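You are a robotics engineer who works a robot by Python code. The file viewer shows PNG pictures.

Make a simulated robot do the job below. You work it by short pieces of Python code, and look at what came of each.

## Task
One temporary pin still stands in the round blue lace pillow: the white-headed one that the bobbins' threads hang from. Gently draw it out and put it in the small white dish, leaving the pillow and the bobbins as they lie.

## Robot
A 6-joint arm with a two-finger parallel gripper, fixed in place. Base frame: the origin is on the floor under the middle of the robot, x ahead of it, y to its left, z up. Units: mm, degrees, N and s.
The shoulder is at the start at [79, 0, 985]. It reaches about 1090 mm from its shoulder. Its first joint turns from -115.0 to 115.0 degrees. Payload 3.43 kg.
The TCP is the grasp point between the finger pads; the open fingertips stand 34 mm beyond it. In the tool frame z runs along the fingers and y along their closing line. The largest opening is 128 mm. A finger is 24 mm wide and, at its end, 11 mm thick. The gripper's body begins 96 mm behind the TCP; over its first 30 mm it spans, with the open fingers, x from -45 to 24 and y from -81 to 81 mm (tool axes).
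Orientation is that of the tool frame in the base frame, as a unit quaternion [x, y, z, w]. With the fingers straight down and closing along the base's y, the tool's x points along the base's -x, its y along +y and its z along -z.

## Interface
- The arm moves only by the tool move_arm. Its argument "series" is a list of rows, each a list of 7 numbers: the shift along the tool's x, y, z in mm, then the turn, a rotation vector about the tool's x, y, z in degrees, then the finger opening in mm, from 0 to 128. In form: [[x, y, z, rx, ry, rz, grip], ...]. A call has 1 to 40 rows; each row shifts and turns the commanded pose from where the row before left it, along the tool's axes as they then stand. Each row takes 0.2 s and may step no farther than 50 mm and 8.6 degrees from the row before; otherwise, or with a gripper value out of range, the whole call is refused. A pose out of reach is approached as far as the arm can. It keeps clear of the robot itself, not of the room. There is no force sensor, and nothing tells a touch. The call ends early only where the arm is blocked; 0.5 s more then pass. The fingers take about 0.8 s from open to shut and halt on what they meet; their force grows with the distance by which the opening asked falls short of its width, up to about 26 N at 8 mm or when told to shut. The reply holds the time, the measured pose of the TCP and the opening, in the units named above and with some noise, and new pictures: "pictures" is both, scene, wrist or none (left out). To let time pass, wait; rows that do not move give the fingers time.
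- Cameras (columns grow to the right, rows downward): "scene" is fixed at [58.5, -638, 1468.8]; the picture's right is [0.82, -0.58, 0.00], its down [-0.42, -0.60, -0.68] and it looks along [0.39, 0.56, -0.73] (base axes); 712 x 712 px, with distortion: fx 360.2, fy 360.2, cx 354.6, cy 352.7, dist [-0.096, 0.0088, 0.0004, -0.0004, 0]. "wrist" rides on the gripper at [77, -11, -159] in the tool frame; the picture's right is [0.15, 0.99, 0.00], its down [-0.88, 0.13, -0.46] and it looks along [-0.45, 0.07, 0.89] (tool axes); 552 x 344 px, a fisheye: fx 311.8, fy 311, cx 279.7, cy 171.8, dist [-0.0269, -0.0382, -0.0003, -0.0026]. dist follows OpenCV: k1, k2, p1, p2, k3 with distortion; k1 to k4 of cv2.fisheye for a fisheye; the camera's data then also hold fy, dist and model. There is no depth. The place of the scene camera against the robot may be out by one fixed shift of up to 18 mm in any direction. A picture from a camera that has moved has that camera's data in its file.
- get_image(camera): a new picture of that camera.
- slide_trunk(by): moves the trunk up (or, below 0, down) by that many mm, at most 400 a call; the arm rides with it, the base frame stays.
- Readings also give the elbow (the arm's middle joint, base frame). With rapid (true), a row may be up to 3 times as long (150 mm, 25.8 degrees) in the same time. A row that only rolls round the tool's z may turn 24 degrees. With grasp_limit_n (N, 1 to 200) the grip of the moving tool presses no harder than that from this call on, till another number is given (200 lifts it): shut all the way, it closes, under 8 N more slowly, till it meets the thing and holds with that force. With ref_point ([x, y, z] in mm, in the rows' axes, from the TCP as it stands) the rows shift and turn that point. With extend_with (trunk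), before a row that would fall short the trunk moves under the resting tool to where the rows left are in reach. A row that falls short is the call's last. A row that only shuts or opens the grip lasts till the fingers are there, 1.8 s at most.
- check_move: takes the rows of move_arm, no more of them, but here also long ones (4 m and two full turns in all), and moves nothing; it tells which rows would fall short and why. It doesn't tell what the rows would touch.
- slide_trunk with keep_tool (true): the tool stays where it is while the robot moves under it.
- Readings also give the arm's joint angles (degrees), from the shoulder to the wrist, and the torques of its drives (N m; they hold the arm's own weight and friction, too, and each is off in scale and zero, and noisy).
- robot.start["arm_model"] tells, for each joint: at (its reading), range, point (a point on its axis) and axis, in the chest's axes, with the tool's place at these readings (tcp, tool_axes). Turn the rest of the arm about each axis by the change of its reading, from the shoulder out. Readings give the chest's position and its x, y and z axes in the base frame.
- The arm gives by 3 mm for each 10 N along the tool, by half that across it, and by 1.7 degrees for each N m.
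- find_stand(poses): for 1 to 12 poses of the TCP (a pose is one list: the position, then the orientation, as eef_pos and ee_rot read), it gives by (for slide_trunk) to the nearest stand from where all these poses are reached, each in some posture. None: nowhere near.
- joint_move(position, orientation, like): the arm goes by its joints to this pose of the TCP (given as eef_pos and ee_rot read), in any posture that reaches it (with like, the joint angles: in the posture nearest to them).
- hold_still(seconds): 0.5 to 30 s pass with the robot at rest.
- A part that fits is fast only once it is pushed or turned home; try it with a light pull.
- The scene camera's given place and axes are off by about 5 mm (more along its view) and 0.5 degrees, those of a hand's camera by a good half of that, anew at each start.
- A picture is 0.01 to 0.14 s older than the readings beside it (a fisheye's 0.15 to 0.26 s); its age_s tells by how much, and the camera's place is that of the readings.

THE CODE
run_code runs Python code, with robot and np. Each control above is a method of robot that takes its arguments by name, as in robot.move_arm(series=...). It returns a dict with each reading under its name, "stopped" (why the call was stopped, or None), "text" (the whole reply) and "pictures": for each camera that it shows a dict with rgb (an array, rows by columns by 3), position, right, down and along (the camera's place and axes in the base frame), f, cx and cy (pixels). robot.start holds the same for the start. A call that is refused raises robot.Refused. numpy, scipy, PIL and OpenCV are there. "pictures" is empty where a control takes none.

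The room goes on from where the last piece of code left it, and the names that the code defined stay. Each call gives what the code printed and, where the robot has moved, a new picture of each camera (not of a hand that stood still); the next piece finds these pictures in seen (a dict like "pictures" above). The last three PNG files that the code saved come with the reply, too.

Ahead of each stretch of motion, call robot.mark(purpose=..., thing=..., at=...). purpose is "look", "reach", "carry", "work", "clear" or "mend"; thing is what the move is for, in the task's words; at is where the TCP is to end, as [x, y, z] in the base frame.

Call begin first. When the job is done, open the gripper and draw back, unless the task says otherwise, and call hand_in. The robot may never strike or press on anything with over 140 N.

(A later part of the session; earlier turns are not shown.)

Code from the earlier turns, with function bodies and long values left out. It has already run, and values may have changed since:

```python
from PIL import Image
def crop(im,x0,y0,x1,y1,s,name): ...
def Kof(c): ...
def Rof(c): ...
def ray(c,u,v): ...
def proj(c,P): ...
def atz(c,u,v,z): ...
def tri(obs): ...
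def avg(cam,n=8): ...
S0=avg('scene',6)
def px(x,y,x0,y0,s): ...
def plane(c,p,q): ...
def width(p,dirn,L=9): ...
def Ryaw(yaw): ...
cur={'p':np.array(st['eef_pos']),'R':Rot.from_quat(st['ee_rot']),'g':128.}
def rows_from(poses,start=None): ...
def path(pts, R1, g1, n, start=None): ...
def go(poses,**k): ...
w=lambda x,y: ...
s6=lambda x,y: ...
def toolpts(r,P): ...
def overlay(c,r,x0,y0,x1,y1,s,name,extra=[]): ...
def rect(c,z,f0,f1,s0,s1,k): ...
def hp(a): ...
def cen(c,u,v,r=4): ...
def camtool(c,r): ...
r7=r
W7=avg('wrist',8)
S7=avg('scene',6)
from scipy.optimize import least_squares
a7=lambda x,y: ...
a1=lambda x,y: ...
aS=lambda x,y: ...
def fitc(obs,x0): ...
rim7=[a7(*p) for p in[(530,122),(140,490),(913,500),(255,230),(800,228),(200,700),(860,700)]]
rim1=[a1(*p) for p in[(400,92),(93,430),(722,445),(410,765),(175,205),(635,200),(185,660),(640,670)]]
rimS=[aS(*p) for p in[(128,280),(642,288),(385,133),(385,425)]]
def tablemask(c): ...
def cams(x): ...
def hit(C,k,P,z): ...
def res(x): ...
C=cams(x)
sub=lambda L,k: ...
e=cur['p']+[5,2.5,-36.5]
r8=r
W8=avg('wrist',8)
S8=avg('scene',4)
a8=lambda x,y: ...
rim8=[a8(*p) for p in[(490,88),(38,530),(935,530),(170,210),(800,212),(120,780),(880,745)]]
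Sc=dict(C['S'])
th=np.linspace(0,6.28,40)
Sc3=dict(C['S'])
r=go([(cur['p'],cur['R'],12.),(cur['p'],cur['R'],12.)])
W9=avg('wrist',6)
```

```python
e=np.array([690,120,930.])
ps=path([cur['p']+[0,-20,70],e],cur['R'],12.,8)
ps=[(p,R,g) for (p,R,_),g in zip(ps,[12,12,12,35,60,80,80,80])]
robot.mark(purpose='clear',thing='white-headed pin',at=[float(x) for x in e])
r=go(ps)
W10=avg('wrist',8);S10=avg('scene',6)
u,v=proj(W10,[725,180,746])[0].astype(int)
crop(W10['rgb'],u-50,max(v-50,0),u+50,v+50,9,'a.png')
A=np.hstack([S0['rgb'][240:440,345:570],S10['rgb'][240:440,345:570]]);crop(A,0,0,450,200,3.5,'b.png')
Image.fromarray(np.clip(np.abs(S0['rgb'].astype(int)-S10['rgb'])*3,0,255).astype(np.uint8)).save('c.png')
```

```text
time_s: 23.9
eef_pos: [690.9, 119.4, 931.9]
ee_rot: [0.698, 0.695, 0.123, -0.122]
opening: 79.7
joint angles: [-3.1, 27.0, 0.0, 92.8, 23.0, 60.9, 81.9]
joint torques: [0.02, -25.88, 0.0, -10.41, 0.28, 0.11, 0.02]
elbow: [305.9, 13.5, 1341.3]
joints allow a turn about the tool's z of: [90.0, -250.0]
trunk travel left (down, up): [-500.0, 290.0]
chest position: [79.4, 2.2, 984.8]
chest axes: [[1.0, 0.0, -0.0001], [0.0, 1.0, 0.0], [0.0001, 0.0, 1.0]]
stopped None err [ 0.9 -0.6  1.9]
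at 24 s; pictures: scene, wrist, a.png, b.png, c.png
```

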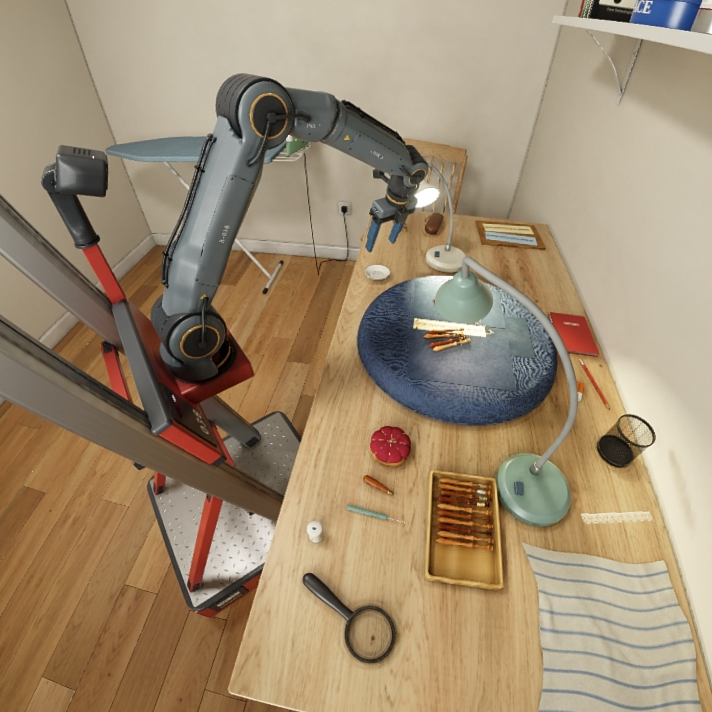

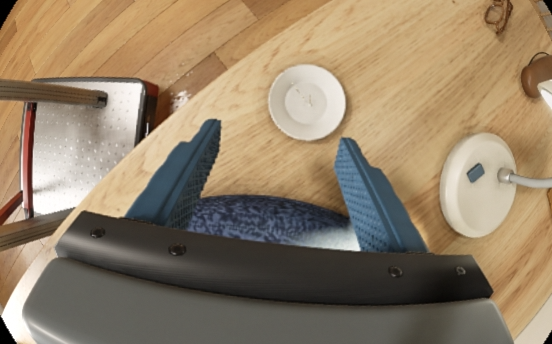

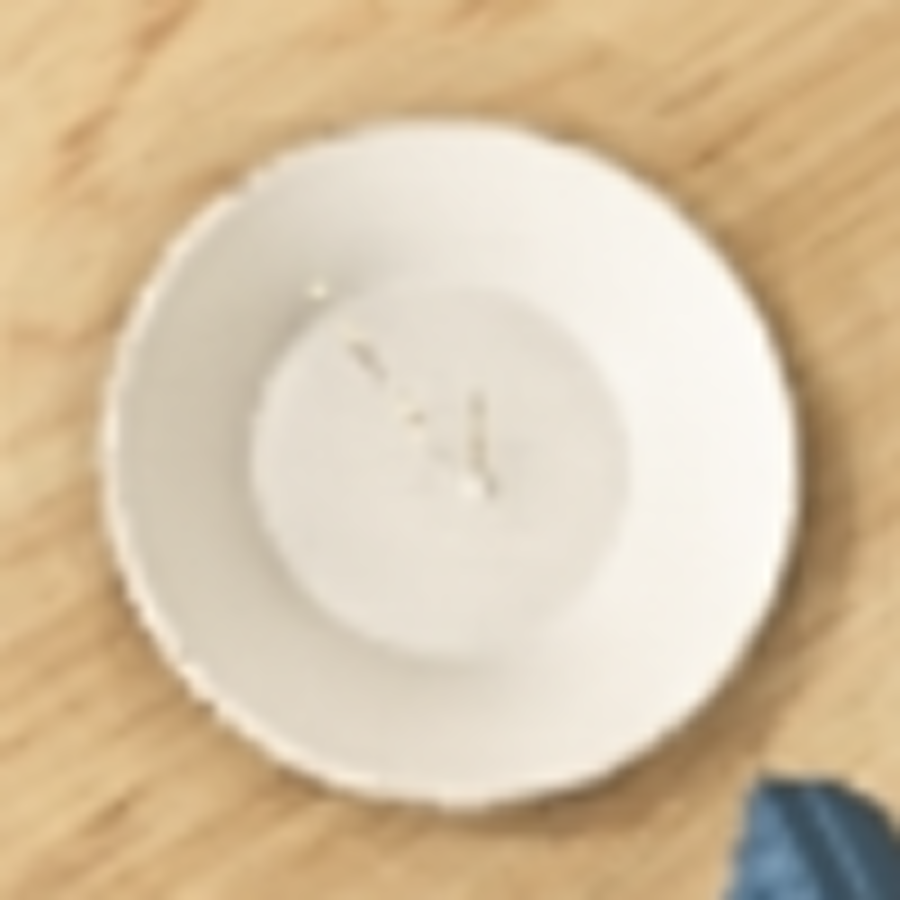

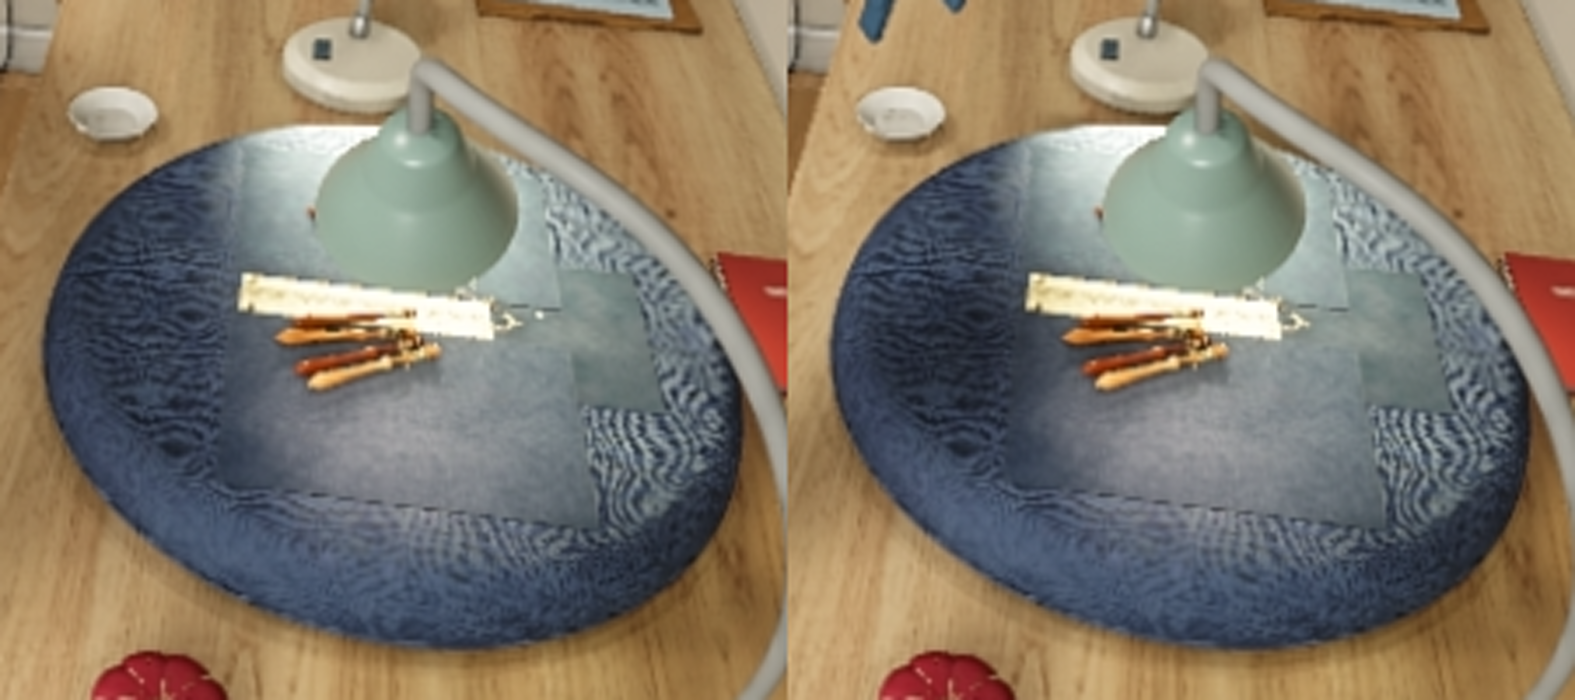

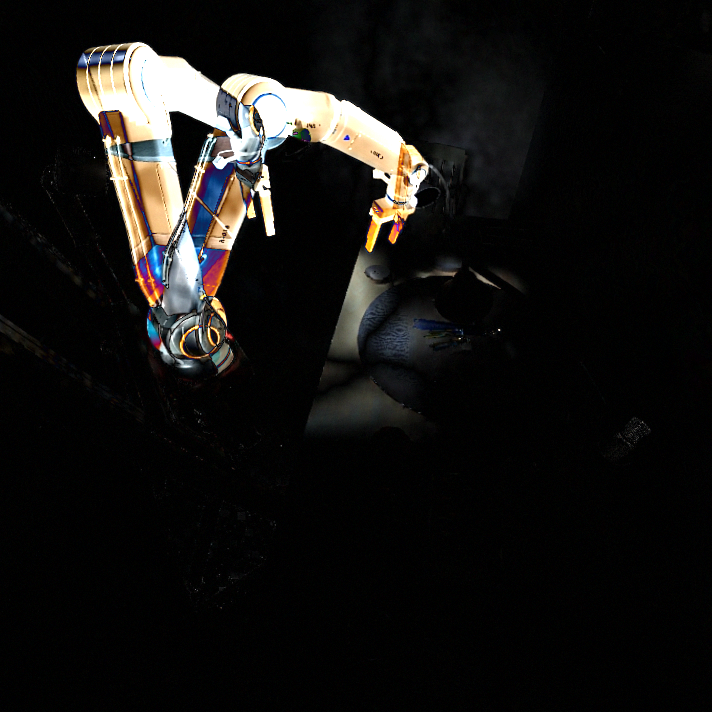

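Request:
hand_in()

```text
Handed in.
```

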